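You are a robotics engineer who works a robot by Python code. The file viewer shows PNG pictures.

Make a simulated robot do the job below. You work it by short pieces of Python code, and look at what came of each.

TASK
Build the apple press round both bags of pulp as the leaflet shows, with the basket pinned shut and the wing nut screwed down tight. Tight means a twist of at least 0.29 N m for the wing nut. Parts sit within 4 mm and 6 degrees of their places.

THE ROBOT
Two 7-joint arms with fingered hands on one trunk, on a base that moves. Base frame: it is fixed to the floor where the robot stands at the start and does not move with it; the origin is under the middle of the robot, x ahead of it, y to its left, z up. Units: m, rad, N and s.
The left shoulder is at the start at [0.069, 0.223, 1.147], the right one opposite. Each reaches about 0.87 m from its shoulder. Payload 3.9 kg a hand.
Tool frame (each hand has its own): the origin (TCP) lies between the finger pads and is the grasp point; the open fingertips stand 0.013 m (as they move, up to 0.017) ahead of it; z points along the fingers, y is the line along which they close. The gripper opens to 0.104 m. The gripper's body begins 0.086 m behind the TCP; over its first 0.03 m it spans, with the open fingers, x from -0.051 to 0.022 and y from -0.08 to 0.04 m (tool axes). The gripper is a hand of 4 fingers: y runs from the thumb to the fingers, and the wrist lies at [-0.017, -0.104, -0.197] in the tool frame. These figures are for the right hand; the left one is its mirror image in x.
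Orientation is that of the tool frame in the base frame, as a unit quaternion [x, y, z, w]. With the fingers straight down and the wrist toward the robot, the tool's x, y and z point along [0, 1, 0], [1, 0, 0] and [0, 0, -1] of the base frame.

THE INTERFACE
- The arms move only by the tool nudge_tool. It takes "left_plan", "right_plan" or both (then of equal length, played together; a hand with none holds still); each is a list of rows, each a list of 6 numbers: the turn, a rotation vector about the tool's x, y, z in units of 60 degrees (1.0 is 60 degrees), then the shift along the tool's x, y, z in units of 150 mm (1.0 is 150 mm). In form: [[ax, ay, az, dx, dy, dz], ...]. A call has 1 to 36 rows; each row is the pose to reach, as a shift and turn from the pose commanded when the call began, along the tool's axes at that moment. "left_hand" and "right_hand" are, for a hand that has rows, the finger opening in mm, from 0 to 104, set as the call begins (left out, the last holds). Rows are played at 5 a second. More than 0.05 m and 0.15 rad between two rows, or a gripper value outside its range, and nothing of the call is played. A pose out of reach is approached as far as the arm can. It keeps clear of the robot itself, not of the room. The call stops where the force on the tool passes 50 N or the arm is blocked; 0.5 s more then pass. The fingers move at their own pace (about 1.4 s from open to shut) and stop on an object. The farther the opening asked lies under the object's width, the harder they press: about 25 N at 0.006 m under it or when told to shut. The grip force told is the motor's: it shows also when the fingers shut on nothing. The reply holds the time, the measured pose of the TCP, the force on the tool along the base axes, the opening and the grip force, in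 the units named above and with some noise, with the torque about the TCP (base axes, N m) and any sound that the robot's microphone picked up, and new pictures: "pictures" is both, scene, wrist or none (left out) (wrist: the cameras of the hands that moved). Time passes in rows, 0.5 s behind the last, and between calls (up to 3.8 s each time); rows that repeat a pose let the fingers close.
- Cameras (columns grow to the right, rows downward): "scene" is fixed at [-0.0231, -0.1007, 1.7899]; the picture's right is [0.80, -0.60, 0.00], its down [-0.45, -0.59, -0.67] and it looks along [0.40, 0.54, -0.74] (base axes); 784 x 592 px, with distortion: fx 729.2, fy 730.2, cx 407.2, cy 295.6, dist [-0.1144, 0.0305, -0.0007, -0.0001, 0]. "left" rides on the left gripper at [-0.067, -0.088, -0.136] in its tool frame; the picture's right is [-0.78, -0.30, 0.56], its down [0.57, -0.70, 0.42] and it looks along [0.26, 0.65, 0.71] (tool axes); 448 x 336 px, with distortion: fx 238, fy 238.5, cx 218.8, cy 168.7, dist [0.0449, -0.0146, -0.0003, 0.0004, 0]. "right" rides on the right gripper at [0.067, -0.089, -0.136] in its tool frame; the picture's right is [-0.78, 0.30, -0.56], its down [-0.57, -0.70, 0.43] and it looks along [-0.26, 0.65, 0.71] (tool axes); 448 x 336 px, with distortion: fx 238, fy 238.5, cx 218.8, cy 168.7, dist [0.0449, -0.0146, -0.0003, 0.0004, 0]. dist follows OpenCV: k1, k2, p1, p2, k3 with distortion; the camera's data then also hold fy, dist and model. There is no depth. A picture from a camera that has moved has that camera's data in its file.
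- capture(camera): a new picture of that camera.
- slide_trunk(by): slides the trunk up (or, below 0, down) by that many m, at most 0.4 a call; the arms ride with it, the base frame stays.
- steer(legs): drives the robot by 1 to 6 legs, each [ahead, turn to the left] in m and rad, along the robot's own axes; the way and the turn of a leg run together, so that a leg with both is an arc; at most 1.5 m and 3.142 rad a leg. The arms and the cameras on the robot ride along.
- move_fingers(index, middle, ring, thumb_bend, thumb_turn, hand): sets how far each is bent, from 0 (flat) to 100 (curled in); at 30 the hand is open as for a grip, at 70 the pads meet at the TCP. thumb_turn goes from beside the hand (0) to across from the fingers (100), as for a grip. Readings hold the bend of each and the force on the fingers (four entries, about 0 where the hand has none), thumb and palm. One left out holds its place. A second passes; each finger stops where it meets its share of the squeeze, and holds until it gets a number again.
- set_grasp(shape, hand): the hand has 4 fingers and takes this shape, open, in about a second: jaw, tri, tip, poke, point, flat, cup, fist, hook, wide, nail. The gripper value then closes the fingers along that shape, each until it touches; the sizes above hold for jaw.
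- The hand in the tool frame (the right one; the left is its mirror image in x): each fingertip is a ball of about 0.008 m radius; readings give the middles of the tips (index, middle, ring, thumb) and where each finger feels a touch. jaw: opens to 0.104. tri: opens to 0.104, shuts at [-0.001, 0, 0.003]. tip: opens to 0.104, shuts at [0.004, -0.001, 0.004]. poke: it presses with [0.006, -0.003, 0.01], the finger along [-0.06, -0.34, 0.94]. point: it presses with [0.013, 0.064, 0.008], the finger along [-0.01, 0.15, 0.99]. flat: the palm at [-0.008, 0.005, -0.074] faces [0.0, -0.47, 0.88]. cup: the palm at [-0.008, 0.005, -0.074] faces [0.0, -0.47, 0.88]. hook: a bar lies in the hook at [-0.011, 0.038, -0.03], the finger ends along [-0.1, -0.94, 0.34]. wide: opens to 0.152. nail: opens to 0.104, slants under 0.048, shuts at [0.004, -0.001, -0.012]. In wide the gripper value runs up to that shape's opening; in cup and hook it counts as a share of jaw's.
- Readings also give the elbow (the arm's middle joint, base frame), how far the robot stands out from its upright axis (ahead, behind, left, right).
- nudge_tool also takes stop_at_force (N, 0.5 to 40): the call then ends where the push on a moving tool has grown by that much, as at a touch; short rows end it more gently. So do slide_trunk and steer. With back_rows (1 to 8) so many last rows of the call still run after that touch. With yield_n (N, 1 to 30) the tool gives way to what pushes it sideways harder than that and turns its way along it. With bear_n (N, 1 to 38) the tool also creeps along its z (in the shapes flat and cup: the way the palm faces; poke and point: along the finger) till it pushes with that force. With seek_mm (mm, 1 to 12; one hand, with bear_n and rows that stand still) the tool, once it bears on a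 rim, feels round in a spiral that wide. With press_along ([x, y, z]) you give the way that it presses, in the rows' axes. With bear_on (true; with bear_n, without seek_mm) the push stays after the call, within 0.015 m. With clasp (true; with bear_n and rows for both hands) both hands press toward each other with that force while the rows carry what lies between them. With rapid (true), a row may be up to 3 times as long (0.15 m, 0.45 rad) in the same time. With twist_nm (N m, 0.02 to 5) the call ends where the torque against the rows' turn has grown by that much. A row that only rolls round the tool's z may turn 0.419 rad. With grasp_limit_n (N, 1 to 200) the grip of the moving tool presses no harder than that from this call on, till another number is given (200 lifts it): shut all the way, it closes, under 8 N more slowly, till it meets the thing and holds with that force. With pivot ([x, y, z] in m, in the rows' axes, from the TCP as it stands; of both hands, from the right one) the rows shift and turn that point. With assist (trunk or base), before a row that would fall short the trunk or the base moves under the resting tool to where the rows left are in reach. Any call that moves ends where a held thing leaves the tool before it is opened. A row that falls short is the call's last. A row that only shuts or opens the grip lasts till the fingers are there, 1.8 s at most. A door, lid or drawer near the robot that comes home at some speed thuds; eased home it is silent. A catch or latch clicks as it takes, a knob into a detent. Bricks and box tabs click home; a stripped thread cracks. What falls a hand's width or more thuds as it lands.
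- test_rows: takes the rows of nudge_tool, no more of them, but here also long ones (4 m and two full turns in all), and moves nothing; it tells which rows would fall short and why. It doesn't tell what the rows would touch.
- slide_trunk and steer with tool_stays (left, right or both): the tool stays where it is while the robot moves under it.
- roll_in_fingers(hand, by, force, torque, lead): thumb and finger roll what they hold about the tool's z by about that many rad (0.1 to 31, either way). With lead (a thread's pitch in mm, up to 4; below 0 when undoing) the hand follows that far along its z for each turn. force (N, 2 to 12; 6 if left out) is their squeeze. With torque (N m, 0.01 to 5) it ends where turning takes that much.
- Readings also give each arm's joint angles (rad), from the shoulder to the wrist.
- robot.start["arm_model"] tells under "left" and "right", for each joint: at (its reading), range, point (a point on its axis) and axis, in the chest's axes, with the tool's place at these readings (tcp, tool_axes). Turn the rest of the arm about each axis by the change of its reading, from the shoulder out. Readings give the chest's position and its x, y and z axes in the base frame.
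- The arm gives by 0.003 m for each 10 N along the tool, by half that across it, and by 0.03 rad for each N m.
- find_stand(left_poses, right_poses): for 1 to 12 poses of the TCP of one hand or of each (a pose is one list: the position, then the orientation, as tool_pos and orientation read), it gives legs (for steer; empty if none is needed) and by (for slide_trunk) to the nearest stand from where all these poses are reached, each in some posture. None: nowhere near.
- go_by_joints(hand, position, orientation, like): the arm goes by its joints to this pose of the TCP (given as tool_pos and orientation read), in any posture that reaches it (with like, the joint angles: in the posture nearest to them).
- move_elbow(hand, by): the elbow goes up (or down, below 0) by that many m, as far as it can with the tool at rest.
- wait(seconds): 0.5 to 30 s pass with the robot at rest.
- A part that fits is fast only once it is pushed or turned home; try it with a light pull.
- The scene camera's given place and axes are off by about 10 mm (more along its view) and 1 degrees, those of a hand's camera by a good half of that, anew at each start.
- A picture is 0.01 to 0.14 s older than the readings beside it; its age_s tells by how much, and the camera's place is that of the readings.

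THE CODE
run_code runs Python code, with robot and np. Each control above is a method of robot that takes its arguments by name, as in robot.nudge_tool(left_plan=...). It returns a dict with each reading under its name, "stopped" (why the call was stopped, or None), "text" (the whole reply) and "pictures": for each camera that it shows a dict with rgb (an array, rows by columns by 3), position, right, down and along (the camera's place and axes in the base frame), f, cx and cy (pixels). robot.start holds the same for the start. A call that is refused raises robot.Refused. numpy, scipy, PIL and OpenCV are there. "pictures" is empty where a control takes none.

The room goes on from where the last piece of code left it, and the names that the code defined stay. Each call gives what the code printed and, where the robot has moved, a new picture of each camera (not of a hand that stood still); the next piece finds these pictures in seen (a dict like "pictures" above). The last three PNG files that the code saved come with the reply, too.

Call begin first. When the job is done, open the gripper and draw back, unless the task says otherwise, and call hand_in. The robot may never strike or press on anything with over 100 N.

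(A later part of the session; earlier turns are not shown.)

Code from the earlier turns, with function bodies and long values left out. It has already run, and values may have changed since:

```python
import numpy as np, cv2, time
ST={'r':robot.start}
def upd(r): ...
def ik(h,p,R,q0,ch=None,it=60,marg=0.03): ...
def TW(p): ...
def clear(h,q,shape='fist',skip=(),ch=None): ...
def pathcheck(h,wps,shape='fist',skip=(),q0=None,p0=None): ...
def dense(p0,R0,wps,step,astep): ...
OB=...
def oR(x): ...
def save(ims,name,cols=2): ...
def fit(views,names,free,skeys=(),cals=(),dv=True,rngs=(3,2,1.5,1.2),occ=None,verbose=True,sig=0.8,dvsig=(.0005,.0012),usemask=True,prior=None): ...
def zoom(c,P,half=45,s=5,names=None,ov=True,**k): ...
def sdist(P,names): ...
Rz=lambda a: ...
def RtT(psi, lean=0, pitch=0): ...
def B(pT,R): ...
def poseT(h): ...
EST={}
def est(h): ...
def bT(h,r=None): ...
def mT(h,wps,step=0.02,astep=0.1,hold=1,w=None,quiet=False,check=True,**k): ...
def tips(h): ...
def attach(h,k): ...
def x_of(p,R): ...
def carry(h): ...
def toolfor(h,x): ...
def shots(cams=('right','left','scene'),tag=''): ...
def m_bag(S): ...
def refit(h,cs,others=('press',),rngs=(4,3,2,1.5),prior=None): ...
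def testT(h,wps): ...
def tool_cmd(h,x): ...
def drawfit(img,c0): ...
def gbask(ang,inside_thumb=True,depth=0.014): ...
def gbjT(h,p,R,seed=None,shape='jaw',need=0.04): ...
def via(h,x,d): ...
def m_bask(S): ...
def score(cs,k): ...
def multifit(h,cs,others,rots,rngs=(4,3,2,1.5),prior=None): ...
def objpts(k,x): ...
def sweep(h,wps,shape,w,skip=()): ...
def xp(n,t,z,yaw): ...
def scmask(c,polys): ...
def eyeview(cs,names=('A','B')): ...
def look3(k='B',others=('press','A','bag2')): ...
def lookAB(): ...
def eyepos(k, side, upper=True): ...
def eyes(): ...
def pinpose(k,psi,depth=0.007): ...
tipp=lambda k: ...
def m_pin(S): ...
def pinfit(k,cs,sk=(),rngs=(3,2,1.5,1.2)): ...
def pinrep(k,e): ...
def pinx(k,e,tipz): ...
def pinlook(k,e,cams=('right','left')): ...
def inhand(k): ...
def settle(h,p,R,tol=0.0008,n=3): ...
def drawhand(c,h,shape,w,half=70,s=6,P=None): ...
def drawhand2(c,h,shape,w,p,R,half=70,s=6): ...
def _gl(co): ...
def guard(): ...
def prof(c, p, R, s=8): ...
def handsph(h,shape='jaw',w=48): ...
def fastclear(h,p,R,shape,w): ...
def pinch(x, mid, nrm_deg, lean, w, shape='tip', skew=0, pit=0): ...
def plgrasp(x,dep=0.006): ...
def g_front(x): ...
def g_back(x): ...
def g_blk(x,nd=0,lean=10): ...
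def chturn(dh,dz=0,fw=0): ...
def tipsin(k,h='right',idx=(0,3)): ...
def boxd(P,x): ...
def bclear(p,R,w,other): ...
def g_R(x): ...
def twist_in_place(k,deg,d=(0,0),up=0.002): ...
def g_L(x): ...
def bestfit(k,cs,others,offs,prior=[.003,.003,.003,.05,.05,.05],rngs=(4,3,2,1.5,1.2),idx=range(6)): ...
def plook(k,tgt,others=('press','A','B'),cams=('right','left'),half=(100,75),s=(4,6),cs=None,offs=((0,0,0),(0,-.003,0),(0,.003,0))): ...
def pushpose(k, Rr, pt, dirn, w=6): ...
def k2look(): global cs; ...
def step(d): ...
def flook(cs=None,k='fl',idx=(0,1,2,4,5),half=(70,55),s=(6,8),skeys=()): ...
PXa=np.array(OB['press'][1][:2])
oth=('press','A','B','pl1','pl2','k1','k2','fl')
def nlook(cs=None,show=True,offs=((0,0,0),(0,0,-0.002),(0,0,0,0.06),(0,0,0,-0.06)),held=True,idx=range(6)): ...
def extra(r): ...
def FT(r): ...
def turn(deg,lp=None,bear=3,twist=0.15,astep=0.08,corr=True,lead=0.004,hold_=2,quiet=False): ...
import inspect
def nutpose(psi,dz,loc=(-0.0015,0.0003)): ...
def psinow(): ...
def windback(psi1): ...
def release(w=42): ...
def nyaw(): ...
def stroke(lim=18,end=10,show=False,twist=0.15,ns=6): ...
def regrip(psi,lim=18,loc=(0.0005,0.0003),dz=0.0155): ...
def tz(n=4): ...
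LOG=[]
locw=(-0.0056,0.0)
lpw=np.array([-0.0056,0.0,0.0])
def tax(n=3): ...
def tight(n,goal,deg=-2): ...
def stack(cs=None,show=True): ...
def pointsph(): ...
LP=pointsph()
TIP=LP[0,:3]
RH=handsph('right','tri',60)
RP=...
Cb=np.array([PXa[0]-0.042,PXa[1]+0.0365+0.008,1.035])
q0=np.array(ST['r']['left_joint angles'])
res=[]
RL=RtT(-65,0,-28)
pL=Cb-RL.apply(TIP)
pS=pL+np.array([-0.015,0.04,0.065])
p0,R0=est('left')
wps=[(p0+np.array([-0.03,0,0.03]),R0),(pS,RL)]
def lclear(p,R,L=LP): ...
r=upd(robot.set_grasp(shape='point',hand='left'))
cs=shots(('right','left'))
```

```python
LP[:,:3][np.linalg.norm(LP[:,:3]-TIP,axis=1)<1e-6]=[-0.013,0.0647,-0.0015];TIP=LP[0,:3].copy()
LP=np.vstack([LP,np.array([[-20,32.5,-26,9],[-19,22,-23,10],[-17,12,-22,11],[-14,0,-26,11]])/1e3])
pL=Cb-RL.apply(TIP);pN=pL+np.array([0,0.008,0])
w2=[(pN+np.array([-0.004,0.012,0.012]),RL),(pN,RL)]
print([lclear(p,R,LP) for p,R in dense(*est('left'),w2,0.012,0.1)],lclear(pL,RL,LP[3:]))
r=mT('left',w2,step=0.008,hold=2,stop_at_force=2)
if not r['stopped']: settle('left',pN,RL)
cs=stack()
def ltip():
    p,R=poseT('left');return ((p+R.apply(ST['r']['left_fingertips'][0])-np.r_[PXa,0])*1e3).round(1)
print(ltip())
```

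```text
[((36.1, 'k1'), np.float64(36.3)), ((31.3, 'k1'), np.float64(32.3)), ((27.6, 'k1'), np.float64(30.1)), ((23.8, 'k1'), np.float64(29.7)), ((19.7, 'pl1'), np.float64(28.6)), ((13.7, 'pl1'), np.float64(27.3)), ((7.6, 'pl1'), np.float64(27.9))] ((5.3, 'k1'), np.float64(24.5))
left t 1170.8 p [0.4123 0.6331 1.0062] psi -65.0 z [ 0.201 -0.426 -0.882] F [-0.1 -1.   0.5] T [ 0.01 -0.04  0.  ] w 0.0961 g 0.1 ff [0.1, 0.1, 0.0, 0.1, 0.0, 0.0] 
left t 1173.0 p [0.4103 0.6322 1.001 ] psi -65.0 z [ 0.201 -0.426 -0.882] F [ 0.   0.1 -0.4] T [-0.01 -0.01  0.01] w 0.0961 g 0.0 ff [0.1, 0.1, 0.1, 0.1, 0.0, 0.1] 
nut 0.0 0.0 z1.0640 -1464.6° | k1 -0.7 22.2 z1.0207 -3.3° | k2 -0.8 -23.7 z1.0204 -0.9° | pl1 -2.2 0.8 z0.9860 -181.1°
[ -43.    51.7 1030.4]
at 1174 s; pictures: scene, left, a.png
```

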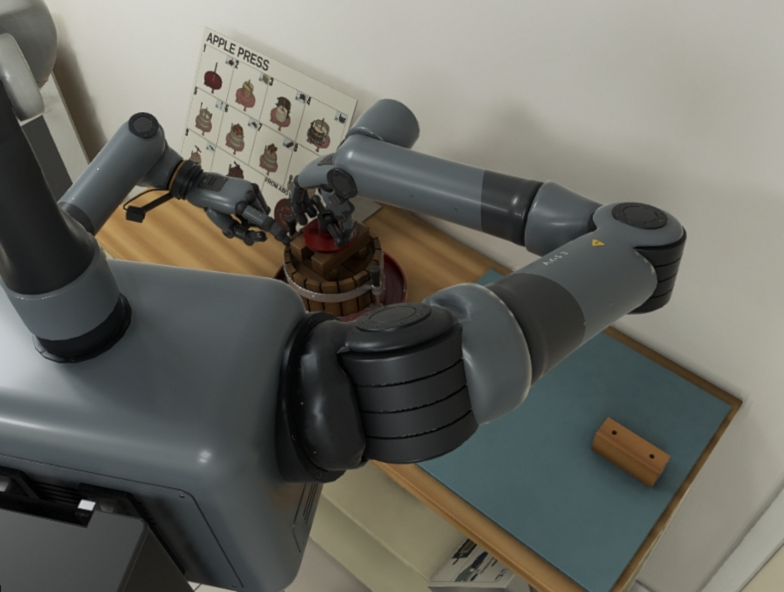

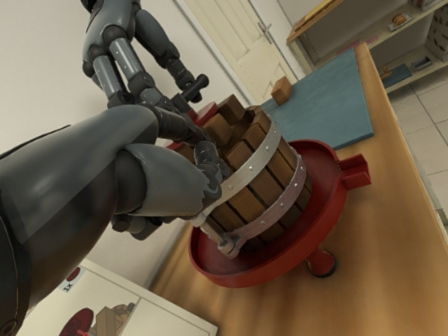

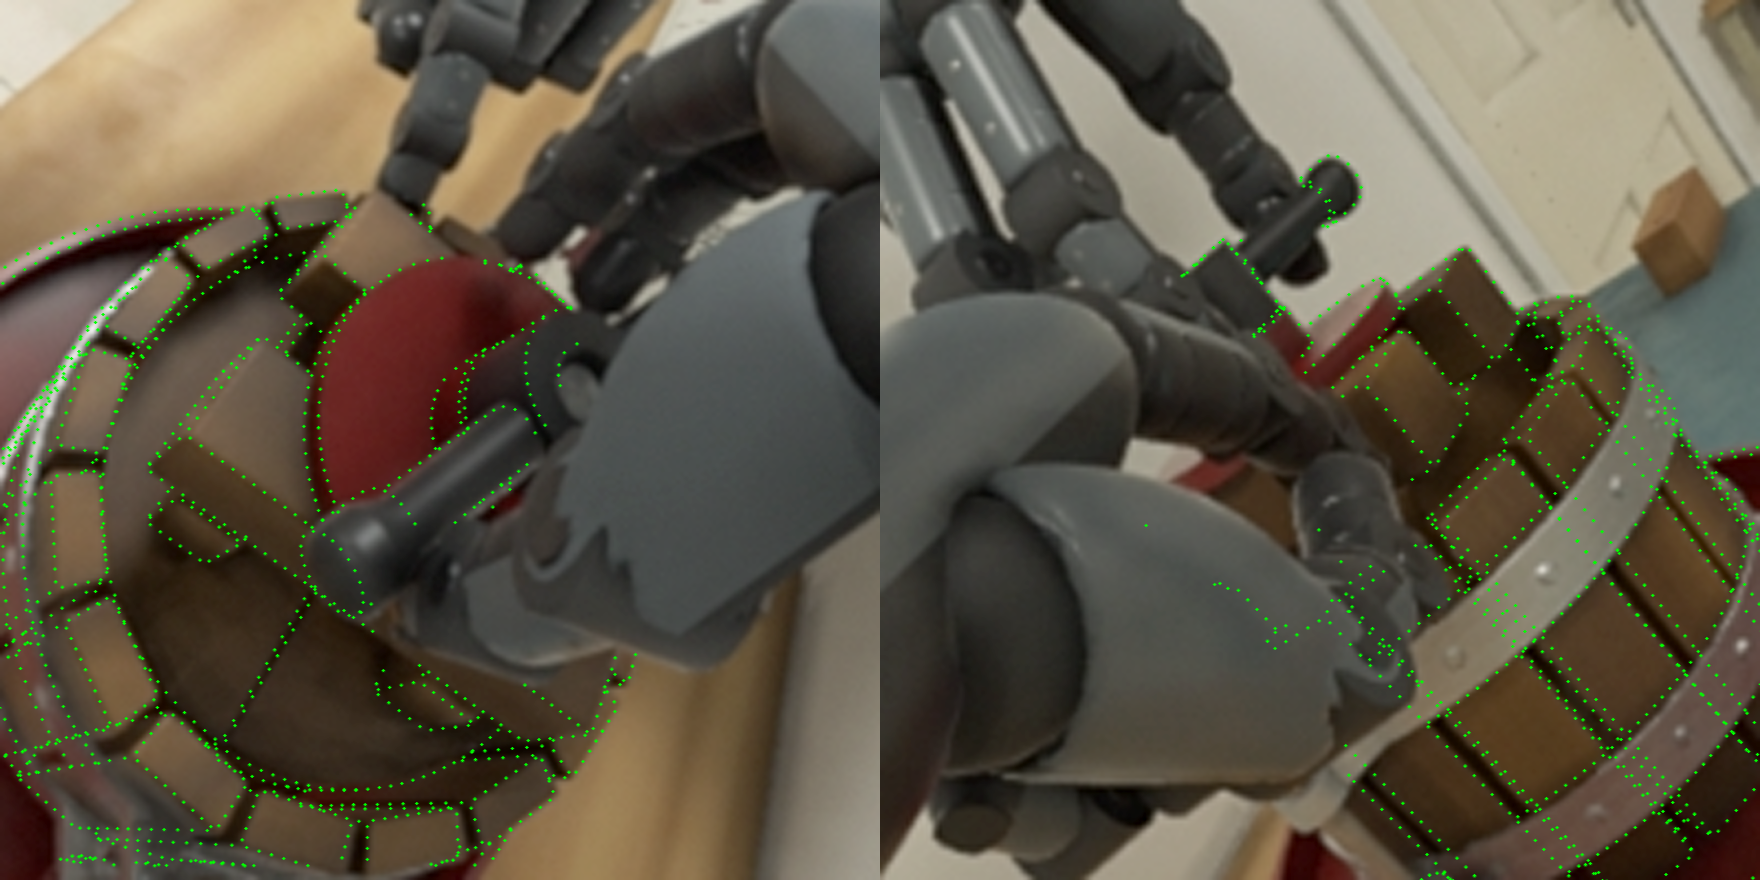

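```python
OB['k1'][1][[0,1,3]]=[PXa[0]-0.0003,PXa[1]+0.0238,np.radians(-0.7)]
def lstep(d,**k):
    R=poseT('left')[1]
    r=upd(robot.nudge_tool(left_plan=[[0,0,0,*(R.inv().apply(np.array(d)*f)/0.15)] for f in (0.25,0.5,0.75,1,1,1)],**k));EST.pop('left',None)
    F=TW(r.get('left_mean force',r['left_ft_force']));print('left tip',ltip(),'F',F.round(1),'ff',r['left_finger forces'],r['stopped'] or '');return F,r
F,r=lstep((0,-0.002,0.003))
for i in range(8):
    F,r=lstep((0,-0.001,0))
    if F[1]>0.7 or r['left_finger forces'][0]>0.6: break
print(r.get('left_touch'))
```

```text
left tip [ -43.5   51.4 1034.9] F [0.  0.5 0.1] ff [0.0, 0.0, 0.0, 0.0, 0.1, 0.0] 
left tip [ -42.4   49.8 1033.8] F [0.2 0.1 0.1] ff [0.1, 0.0, 0.0, 0.0, 0.1, 0.0] 
left tip [ -42.3   48.4 1034.8] F [ 0.1  0.6 -0. ] ff [0.1, 0.0, 0.0, 0.0, 0.1, 0.0] 
left tip [ -44.2   47.9 1035.7] F [ 0.2 -0.1 -0.1] ff [0.0, 0.0, 0.0, 0.2, 0.0, 0.1] 
left tip [ -42.3   46.6 1035.9] F [ 0.1  0.2 -0.1] ff [0.0, 0.0, 0.1, 0.0, 0.1, 0.0] 
left tip [ -42.4   46.4 1035.1] F [0.  0.7 0.2] ff [0.2, 0.1, 0.0, 0.0, 0.0, 0.0] 
None
at 1181 s; pictures: scene, left
```

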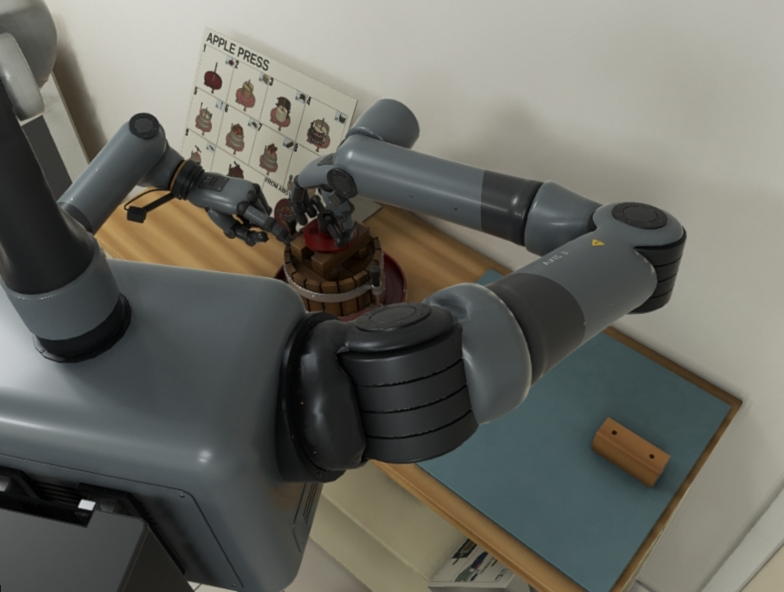

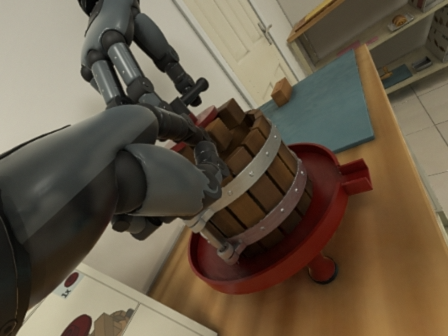

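```python
refR=shots(('right',))[0]
for i in range(6):
    F,r=lstep((0,-0.0007,0))
    if r['left_finger forces'][0]>1.9: break
print(r.get('left_touch'))
def stack(cs=None,show=True,fr=None):
    if cs is None: cs=shots(('right','left'))
    for c in cs:c.pop('dv',None)
    fr=fr or {'nut':[3],'pl1':[3],'k1':[1],'k2':[0,1,3]}
    fit(cs,['nut',*oth],fr,rngs=(4,3,2,1.5,1.2),prior=[.002,.002,.001,.05,.05,.05],dvsig=(.002,.004),verbose=False)
    print(' | '.join('%s %.1f %.1f %.1f°'%(k,*((OB[k][1][:2]-PXa)*1e3),np.degrees(OB[k][1][3])) for k in ('nut','k1','k2','pl1')))
    if show: save([zoom(c,np.r_[PXa,1.03],hh,ss,names=['nut',*oth]) for c,hh,ss in zip(cs,(110,100),(4,4.4))],'a.png',2)
    return cs
cs=stack()
```

```text
left tip [ -44.2   46.8 1034.8] F [-0.   1.7  0.2] ff [2.2, 0.0, 0.1, 0.0, 0.1, 0.0] 
[[-0.0178, 0.0683, 0.0058], None, None, None]
nut 0.0 0.0 -1464.5° | k1 -0.3 23.8 -0.7° | k2 -0.8 -23.6 -0.8° | pl1 -2.2 0.8 -181.2°
at 1184 s; pictures: scene, left, a.png
```

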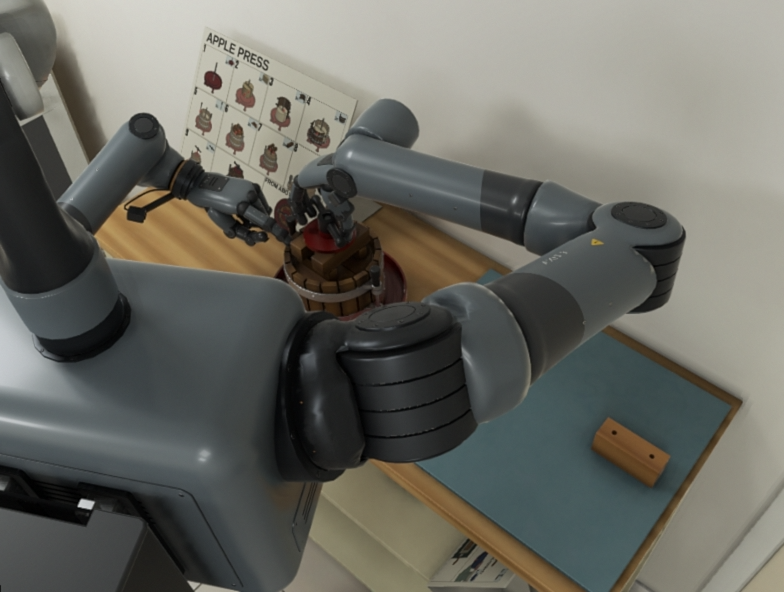

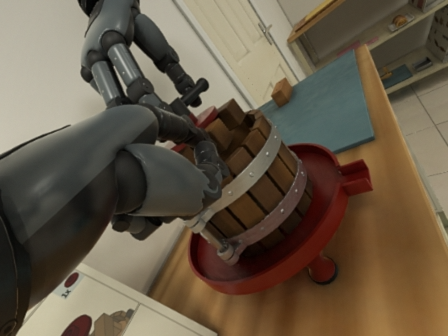

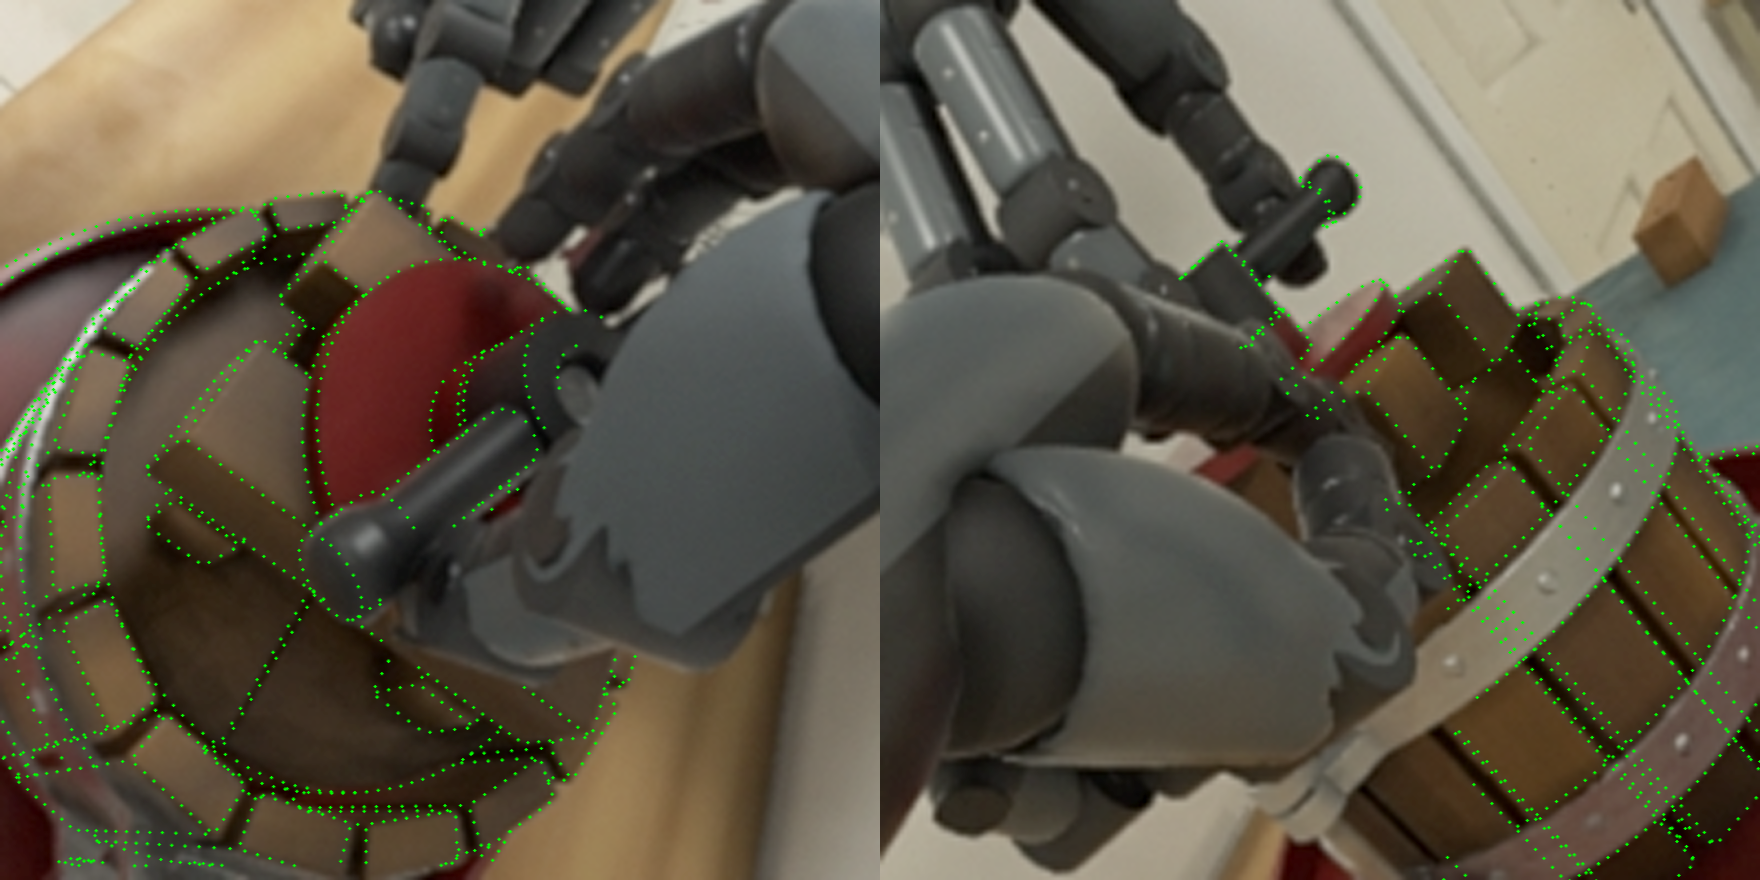

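```python
def tight(n,goal,deg=-2):
    for i in range(n):
        r=turn(deg,lp=lpw,bear=0,twist=0.25,astep=0.02,lead=0,quiet=True)
        ex=[l for l in r['text'].split('\n') if 'sound' in l or 'crack' in l or 'click' in l]
        if ex: print(ex)
        ta,F=tax();lf=ST['r']['left_finger forces'][0];print('   left',lf,end=' ')
        cs=stack()
        LOG.append((psinow(),np.degrees(OB['nut'][1][3]),ta))
        if ex or ta>goal or np.linalg.norm(F[:2])>3.5 or lf>5 or np.degrees(OB['k2'][1][3])<-1.8: break
    return cs
cs=tight(5,0.40)
```

```text
psi 93.1 Taxis 0.041 Tz [0.05 0.05 0.02] F [ 1.   0.  -0.3] ff [0.0, 0.0, 0.0, 0.0, 0.7, 0.0] w 0.0599
   left 2.4 nut 0.0 0.0 -1464.3° | k1 -0.3 23.6 -0.7° | k2 -0.6 -23.7 -0.8° | pl1 -2.2 0.8 -181.1°
   psi 91.3 Taxis 0.154 Tz [0.17 0.13 0.15] F [ 2.4 -0.2 -1.2] ff [0.0, 0.8, 0.1, 0.0, 3.4, 0.1] w 0.0601
   left 3.3 nut 0.0 0.0 -1464.2° | k1 -0.3 23.7 -0.7° | k2 -0.6 -23.7 -0.7° | pl1 -2.2 0.8 -180.9°
   psi 89.5 Taxis 0.367 Tz [0.35 0.36 0.37] F [ 2.2 -0.9 -1.3] ff [0.0, 3.4, 0.0, 0.1, 5.8, 0.0] w 0.0609
   left 3.2 nut 0.0 0.0 -1464.7° | k1 -0.3 23.8 -0.7° | k2 -0.6 -23.7 -0.8° | pl1 -2.2 0.8 -180.8°
   psi 87.5 Taxis 0.401 Tz [0.39 0.4  0.4 ] F [ 2.3 -0.4 -1. ] ff [0.1, 4.0, 0.0, 0.0, 5.9, 0.0] w 0.0597
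   left 2.5 nut 0.0 0.0 -1467.0° | k1 -0.3 23.9 -0.7° | k2 -0.6 -23.7 -0.8° | pl1 -2.2 0.8 -180.9°
at 1197 s; pictures: scene, right, left, a.png
```

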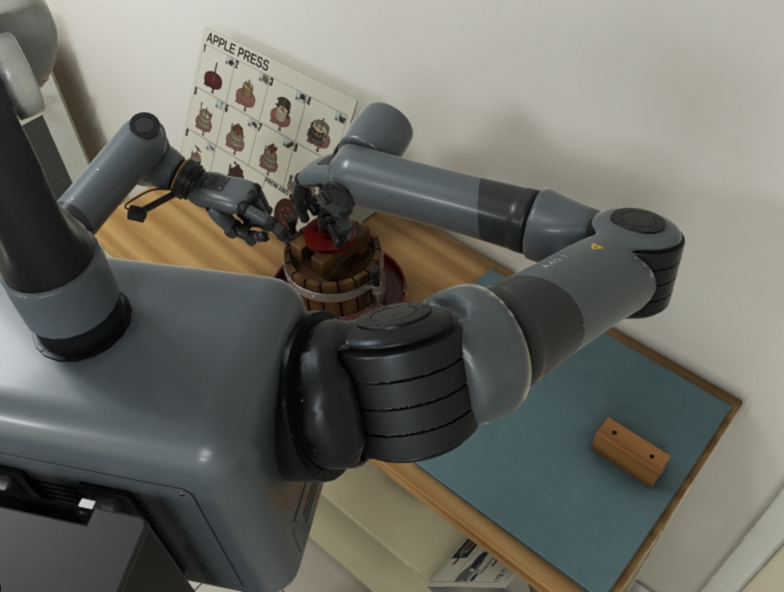

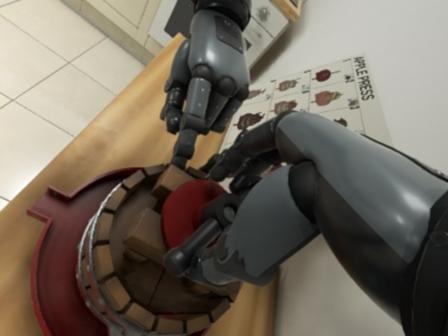

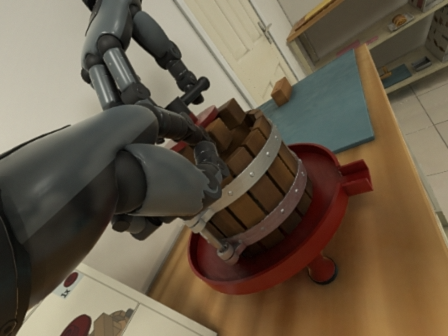

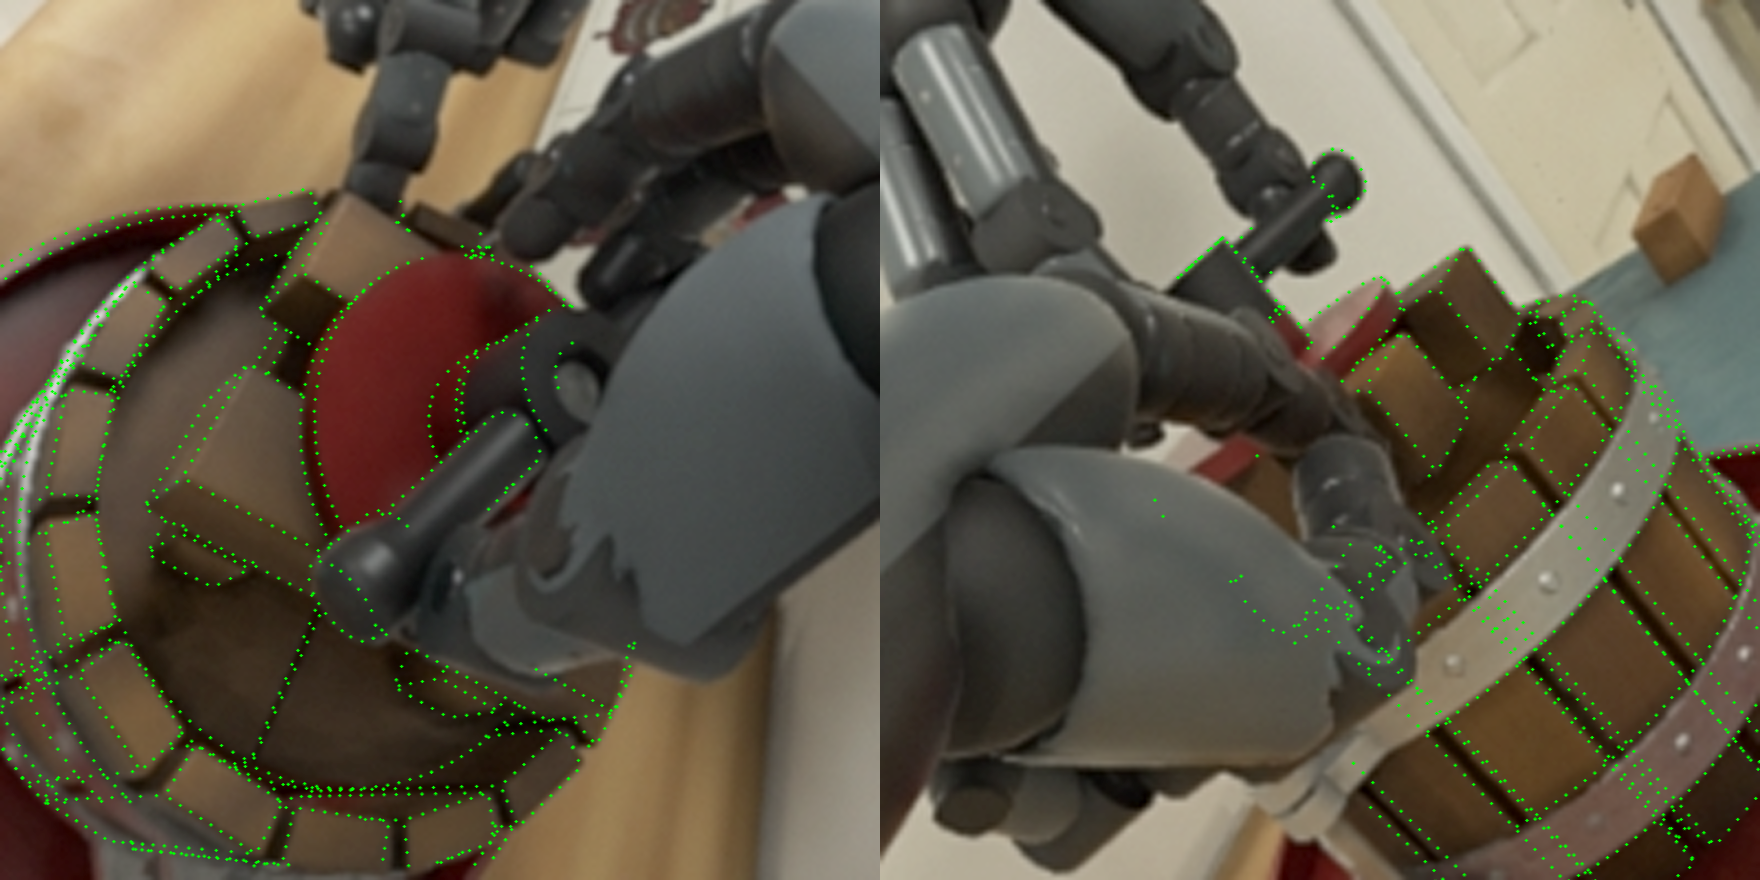

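```python
cs=tight(6,0.475)
print(np.round(LOG,2))
```

```text
psi 85.6 Taxis 0.424 Tz [0.42 0.41 0.44] F [-1.3 -0.3 -1.1] ff [0.1, 6.7, 0.0, 0.1, 4.9, 0.0] w 0.0597
   left 2.9 nut 0.0 0.0 -1468.6° | k1 -0.3 23.9 -0.7° | k2 -0.8 -23.6 -0.9° | pl1 -2.2 0.8 -181.3°
   psi 83.6 Taxis 0.469 Tz [0.46 0.51 0.44] F [ 1.5  0.3 -2.3] ff [0.0, 5.7, 0.0, 0.0, 6.7, 0.0] w 0.0607
   left 2.7 nut 0.0 0.0 -1470.3° | k1 -0.3 23.8 -0.7° | k2 -0.7 -23.7 -0.9° | pl1 -2.2 0.8 -181.1°
   psi 81.9 Taxis 0.521 Tz [0.54 0.5  0.52] F [-1.4 -0.2 -4. ] ff [0.1, 7.8, 0.0, 0.0, 5.9, 0.0] w 0.0594
   left 2.7 nut 0.0 0.0 -1471.9° | k1 -0.3 23.9 -0.7° | k2 -0.8 -23.7 -1.0° | pl1 -2.2 0.8 -181.0°
[[  148.05 -1457.2      0.29]
 [  144.9  -1458.36     0.3 ]
 [  141.18 -1459.1     -0.02]
 [  137.9  -1458.44    -0.23]
 [   95.6  -1457.62     0.31]
 [   93.51 -1459.42     0.28]
 [   91.55 -1460.7      0.33]
 [   89.7  -1462.41     0.35]
 [   87.75 -1464.32     0.37]
 [   93.17 -1464.27     0.04]
 [   91.33 -1464.19     0.15]
 [   89.48 -1464.72     0.37]
 [   87.4  -1467.       0.4 ]
 [   85.68 -1468.61     0.42]
 [   83.73 -1470.33     0.47]
 [   81.9  -1471.85     0.52]]
at 1206 s; pictures: scene, right, a.png
```

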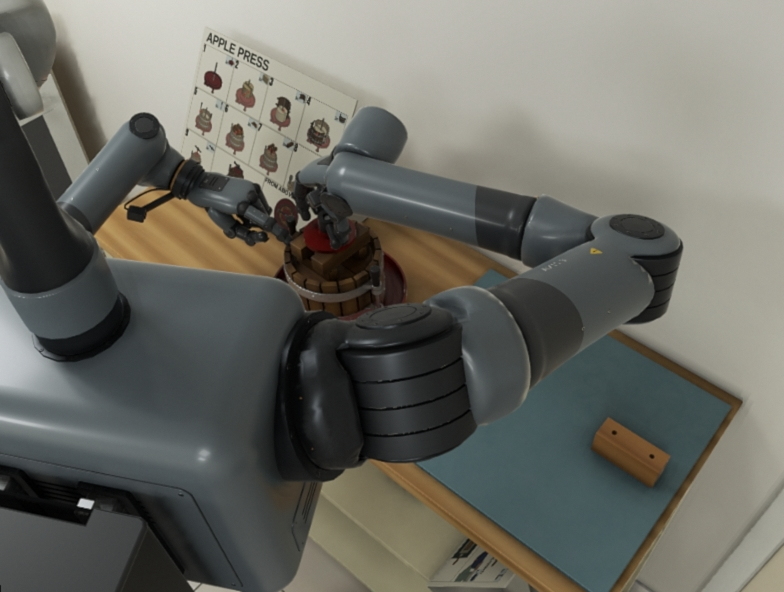

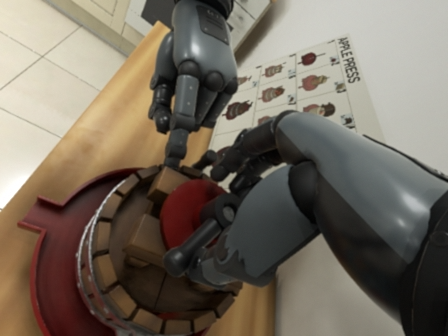

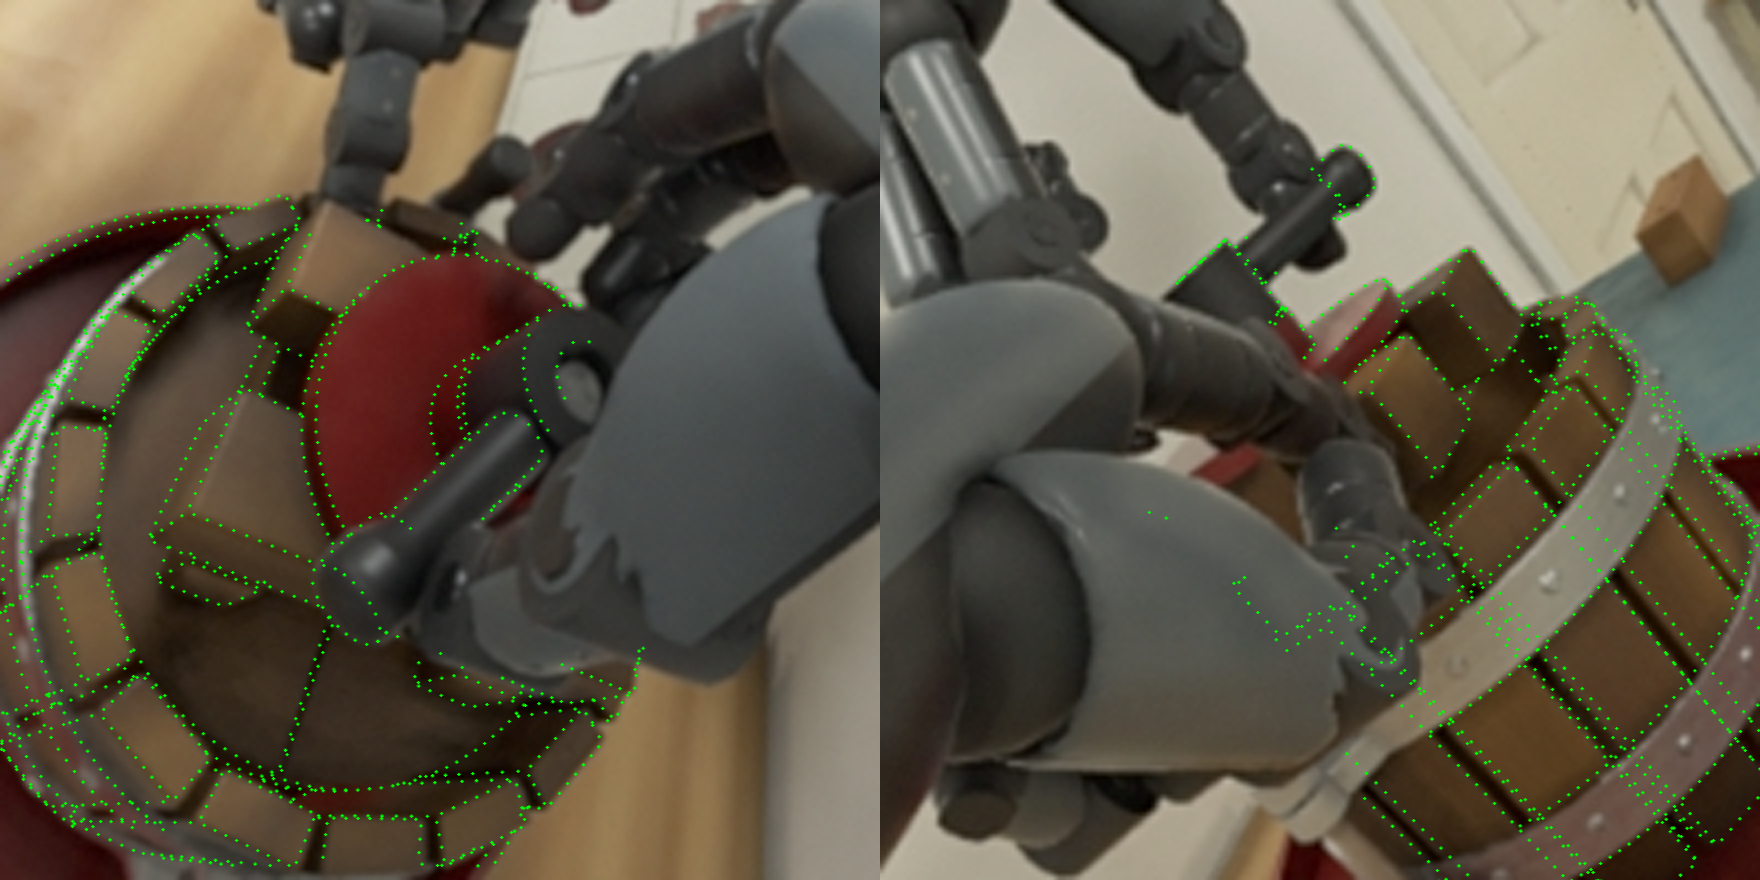

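```python
r=turn(18,lp=lpw,bear=0,twist=0,astep=0.03,lead=0,corr=False);tax(2)
cs=stack(show=False)
lstep((0,0.008,0.001))
p,R=est('left');mT('left',[(p+np.array([-0.005,0.012,0.012]),R),(pS+np.array([-0.01,0.03,0.02]),RL)],step=0.012,hold=1)
p,R=est('right');r=mT('right',[(p+np.array([0,0,0.06]),R)],step=0.008,hold=1,stop_at_force=2)
cs=stack(fr={'nut':[3],'pl1':[3],'k1':[0,1,3],'k2':[0,1,3]})
```

```text
right t 1208.6 p [0.4605 0.5235 1.0737] psi 98.8 z [-0.006  0.014 -1.   ] F [ 0.3  0.  -0.3] T [ 0.    0.01 -0.01] w 0.0597 g 0.0 ff [0.0, 0.0, 0.0, 0.0, 0.0, 0.0] 
   psi 98.8 Taxis -0.005 Tz [ 0.01 -0.02] F [0.  0.1 0.2] ff [0.0, 0.0, 0.0, 0.1, 0.0, 0.0] w 0.0597
nut 0.0 0.0 -1471.2° | k1 -0.3 23.8 -0.7° | k2 -0.8 -23.7 -1.0° | pl1 -2.2 0.8 -181.2°
left tip [ -43.2   53.3 1035.4] F [ 0.2 -0.1  0. ] ff [0.0, 0.0, 0.0, 0.0, 0.0, 0.1] 
left t 1214.0 p [0.3872 0.6957 1.0921] psi -65.1 z [ 0.199 -0.428 -0.881] F [-0.  -0.2  0.3] T [-0.01  0.01  0.01] w 0.096 g 0.0 ff [0.1, 0.1, 0.0, 0.0, 0.0, 0.0] 
right t 1216.9 p [0.4615 0.5201 1.1331] psi 98.8 z [-0.006  0.014 -1.   ] F [-0.2  0.   0.6] T [ 0.04  0.03 -0.02] w 0.0597 g 0.0 ff [0.0, 0.0, 0.0, 0.1, 0.1, 0.0] 
nut 0.0 0.0 -1471.4° | k1 -0.6 24.0 -0.7° | k2 -0.7 -23.7 -1.0° | pl1 -2.2 0.8 -180.7°
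at 1217 s; pictures: scene, right, left, a.png
```

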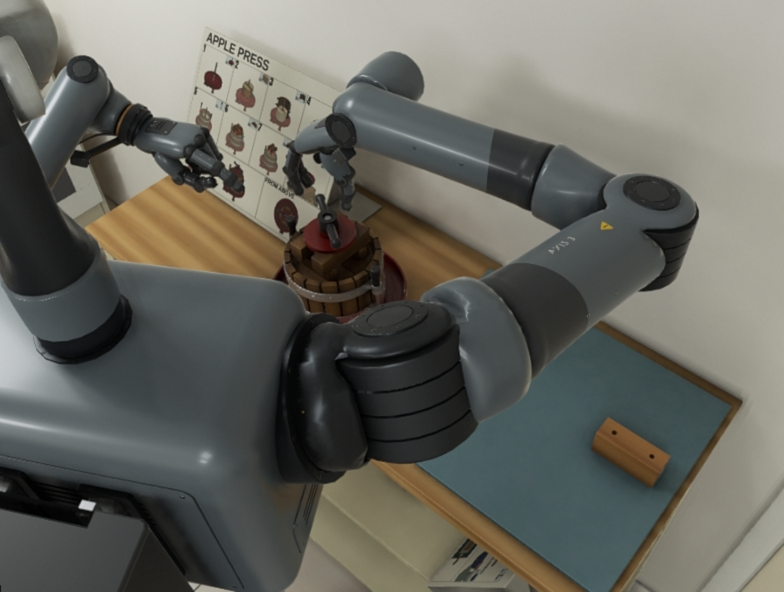

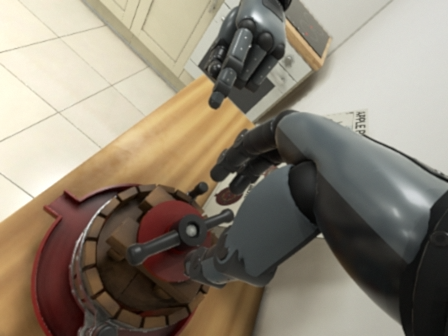

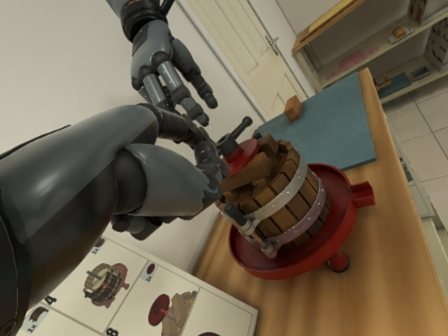

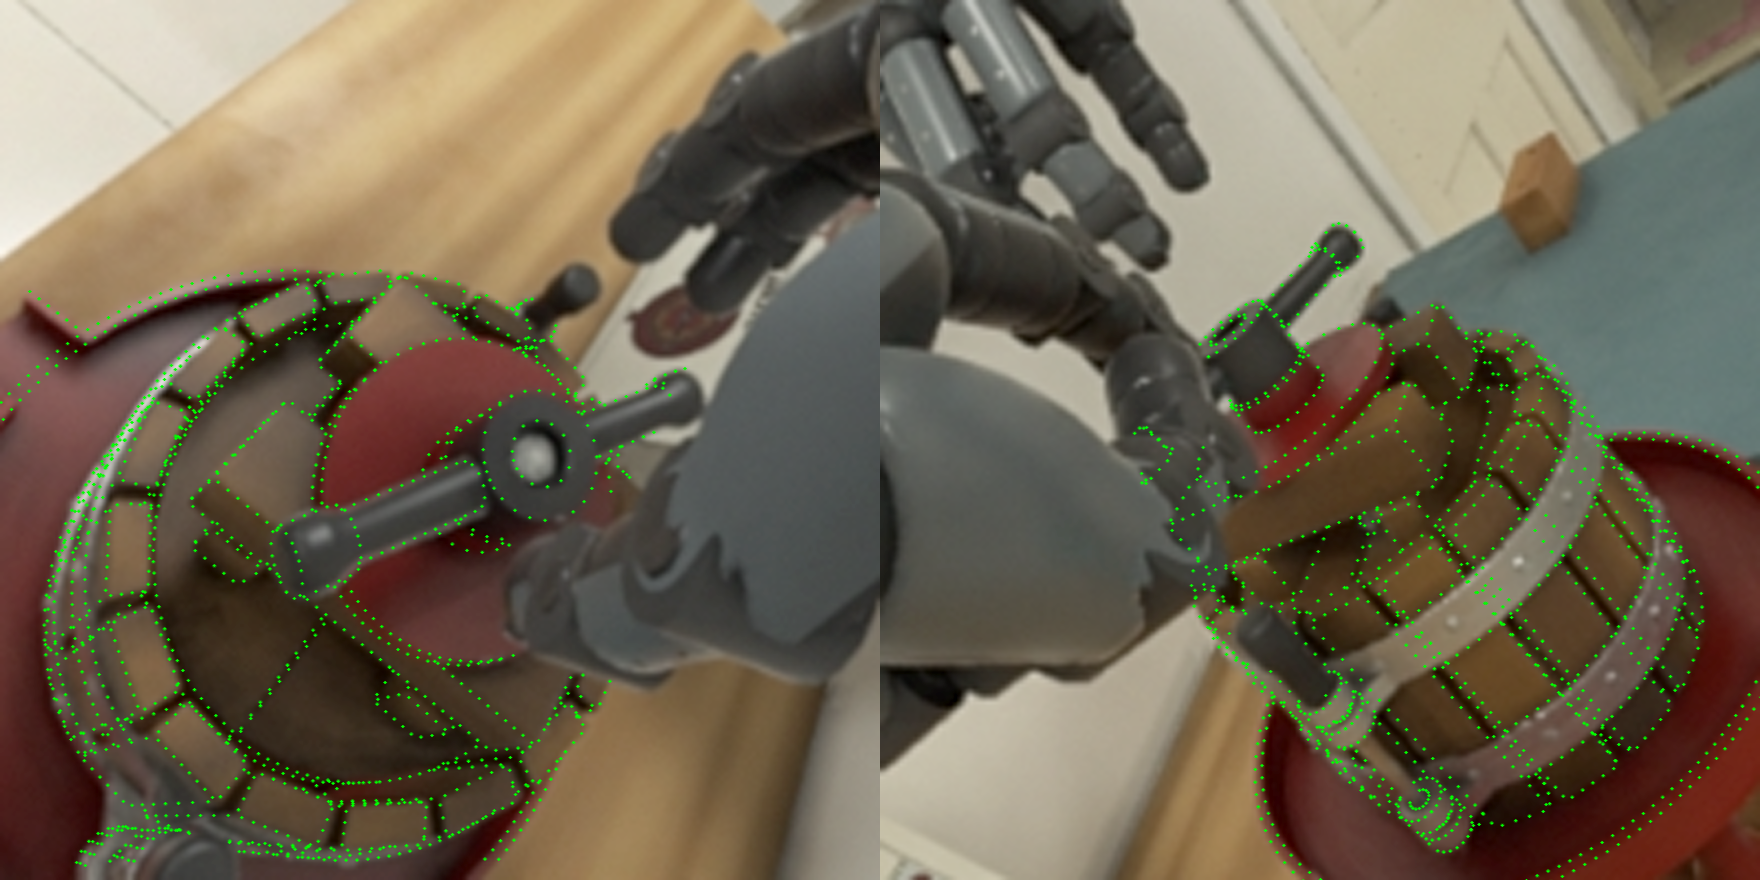

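```python
r=upd(robot.set_grasp(shape='fist',hand='left'));EST.pop('left',None)
VV=shots(('left',))
for ps in (55,10,55,100,145,190,230):
    p,R=nutpose(ps,0.075,(-0.02,0.035))
    try: mT('right',[(p,R)],step=0.02,astep=0.12,hold=2,quiet=True)
    except RuntimeError as e: print(ps,e);break
    VV+=shots(('right',))
names=['nut',*oth,'pin1','pin2']
for c in VV:c.pop('dv',None)
fr={'nut':[0,1,2,3],'fl':[0,1,2],'A':[0,1,2,3],'B':[0,1,2,3],'pl1':range(6),'pl2':range(6),'k1':range(6),'k2':range(6),'pin1':[0,1,2],'pin2':[0,1,2]}
fit(VV,names,fr,rngs=(4,3,2,1.5,1.2),prior=[.003,.003,.002,.05,.03,.03],dvsig=(.002,.004),verbose=False)
def report():
    for k in names:
        x=OB[k][1];print('%-6s off %5.1f %5.1f  z %.4f yaw %.1f lean'%(k,*((x[:2]-OB['press'][1][:2])*1e3),x[2],(np.degrees(x[3]-OB['press'][1][3])+90)%180-90),np.degrees(oR(x)[:2,2]).round(1))
report()
save([zoom(c,np.r_[PXa,1.01],90,3.3,names=names) for c in VV[:1]+VV[2:]][:6],'a.png',3)
```

```text
right hand would fall short: row 5, 6, 7, 8 (row 5: joint 6 at its end (1 is at the shoulder); short by 0.005 m and 0.105 rad; no clear posture reaches the last pose from here; it does with the base 0.1 m ahead and 0.0 to the left; it does with the tool turned by [0.227, -0.122, 0.0] rad about the base axes; with assist the robot looks for a place from which the rows are in reach)
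230 not in reach
nut    off   0.3  -0.2  z 1.0639 yaw -32.3 lean [0. 0.]
press  off   0.0   0.0  z 0.9137 yaw 0.0 lean [0. 0.]
A      off  -0.5  -1.5  z 0.9117 yaw 0.9 lean [0. 0.]
B      off  -0.4  -1.5  z 0.9117 yaw 1.2 lean [0. 0.]
pl1    off  -1.6  -0.5  z 0.9857 yaw -2.2 lean [0.5 1.1]
pl2    off   0.8  -1.3  z 0.9858 yaw -3.4 lean [-2.2  2.1]
k1     off  -0.2  24.1  z 1.0206 yaw -1.0 lean [ 0.1 -0.5]
k2     off  -0.4 -24.3  z 1.0214 yaw -1.5 lean [-0.9  1.3]
fl     off   0.4  -0.0  z 1.0455 yaw -0.4 lean [-0.2  0.4]
pin1   off  -2.8  88.6  z 1.0313 yaw 9.0 lean [-0.6  0.8]
pin2   off   1.0 -91.3  z 1.0318 yaw -20.1 lean [-0.3  1.4]
at 1235 s; pictures: scene, right, left, a.png
```

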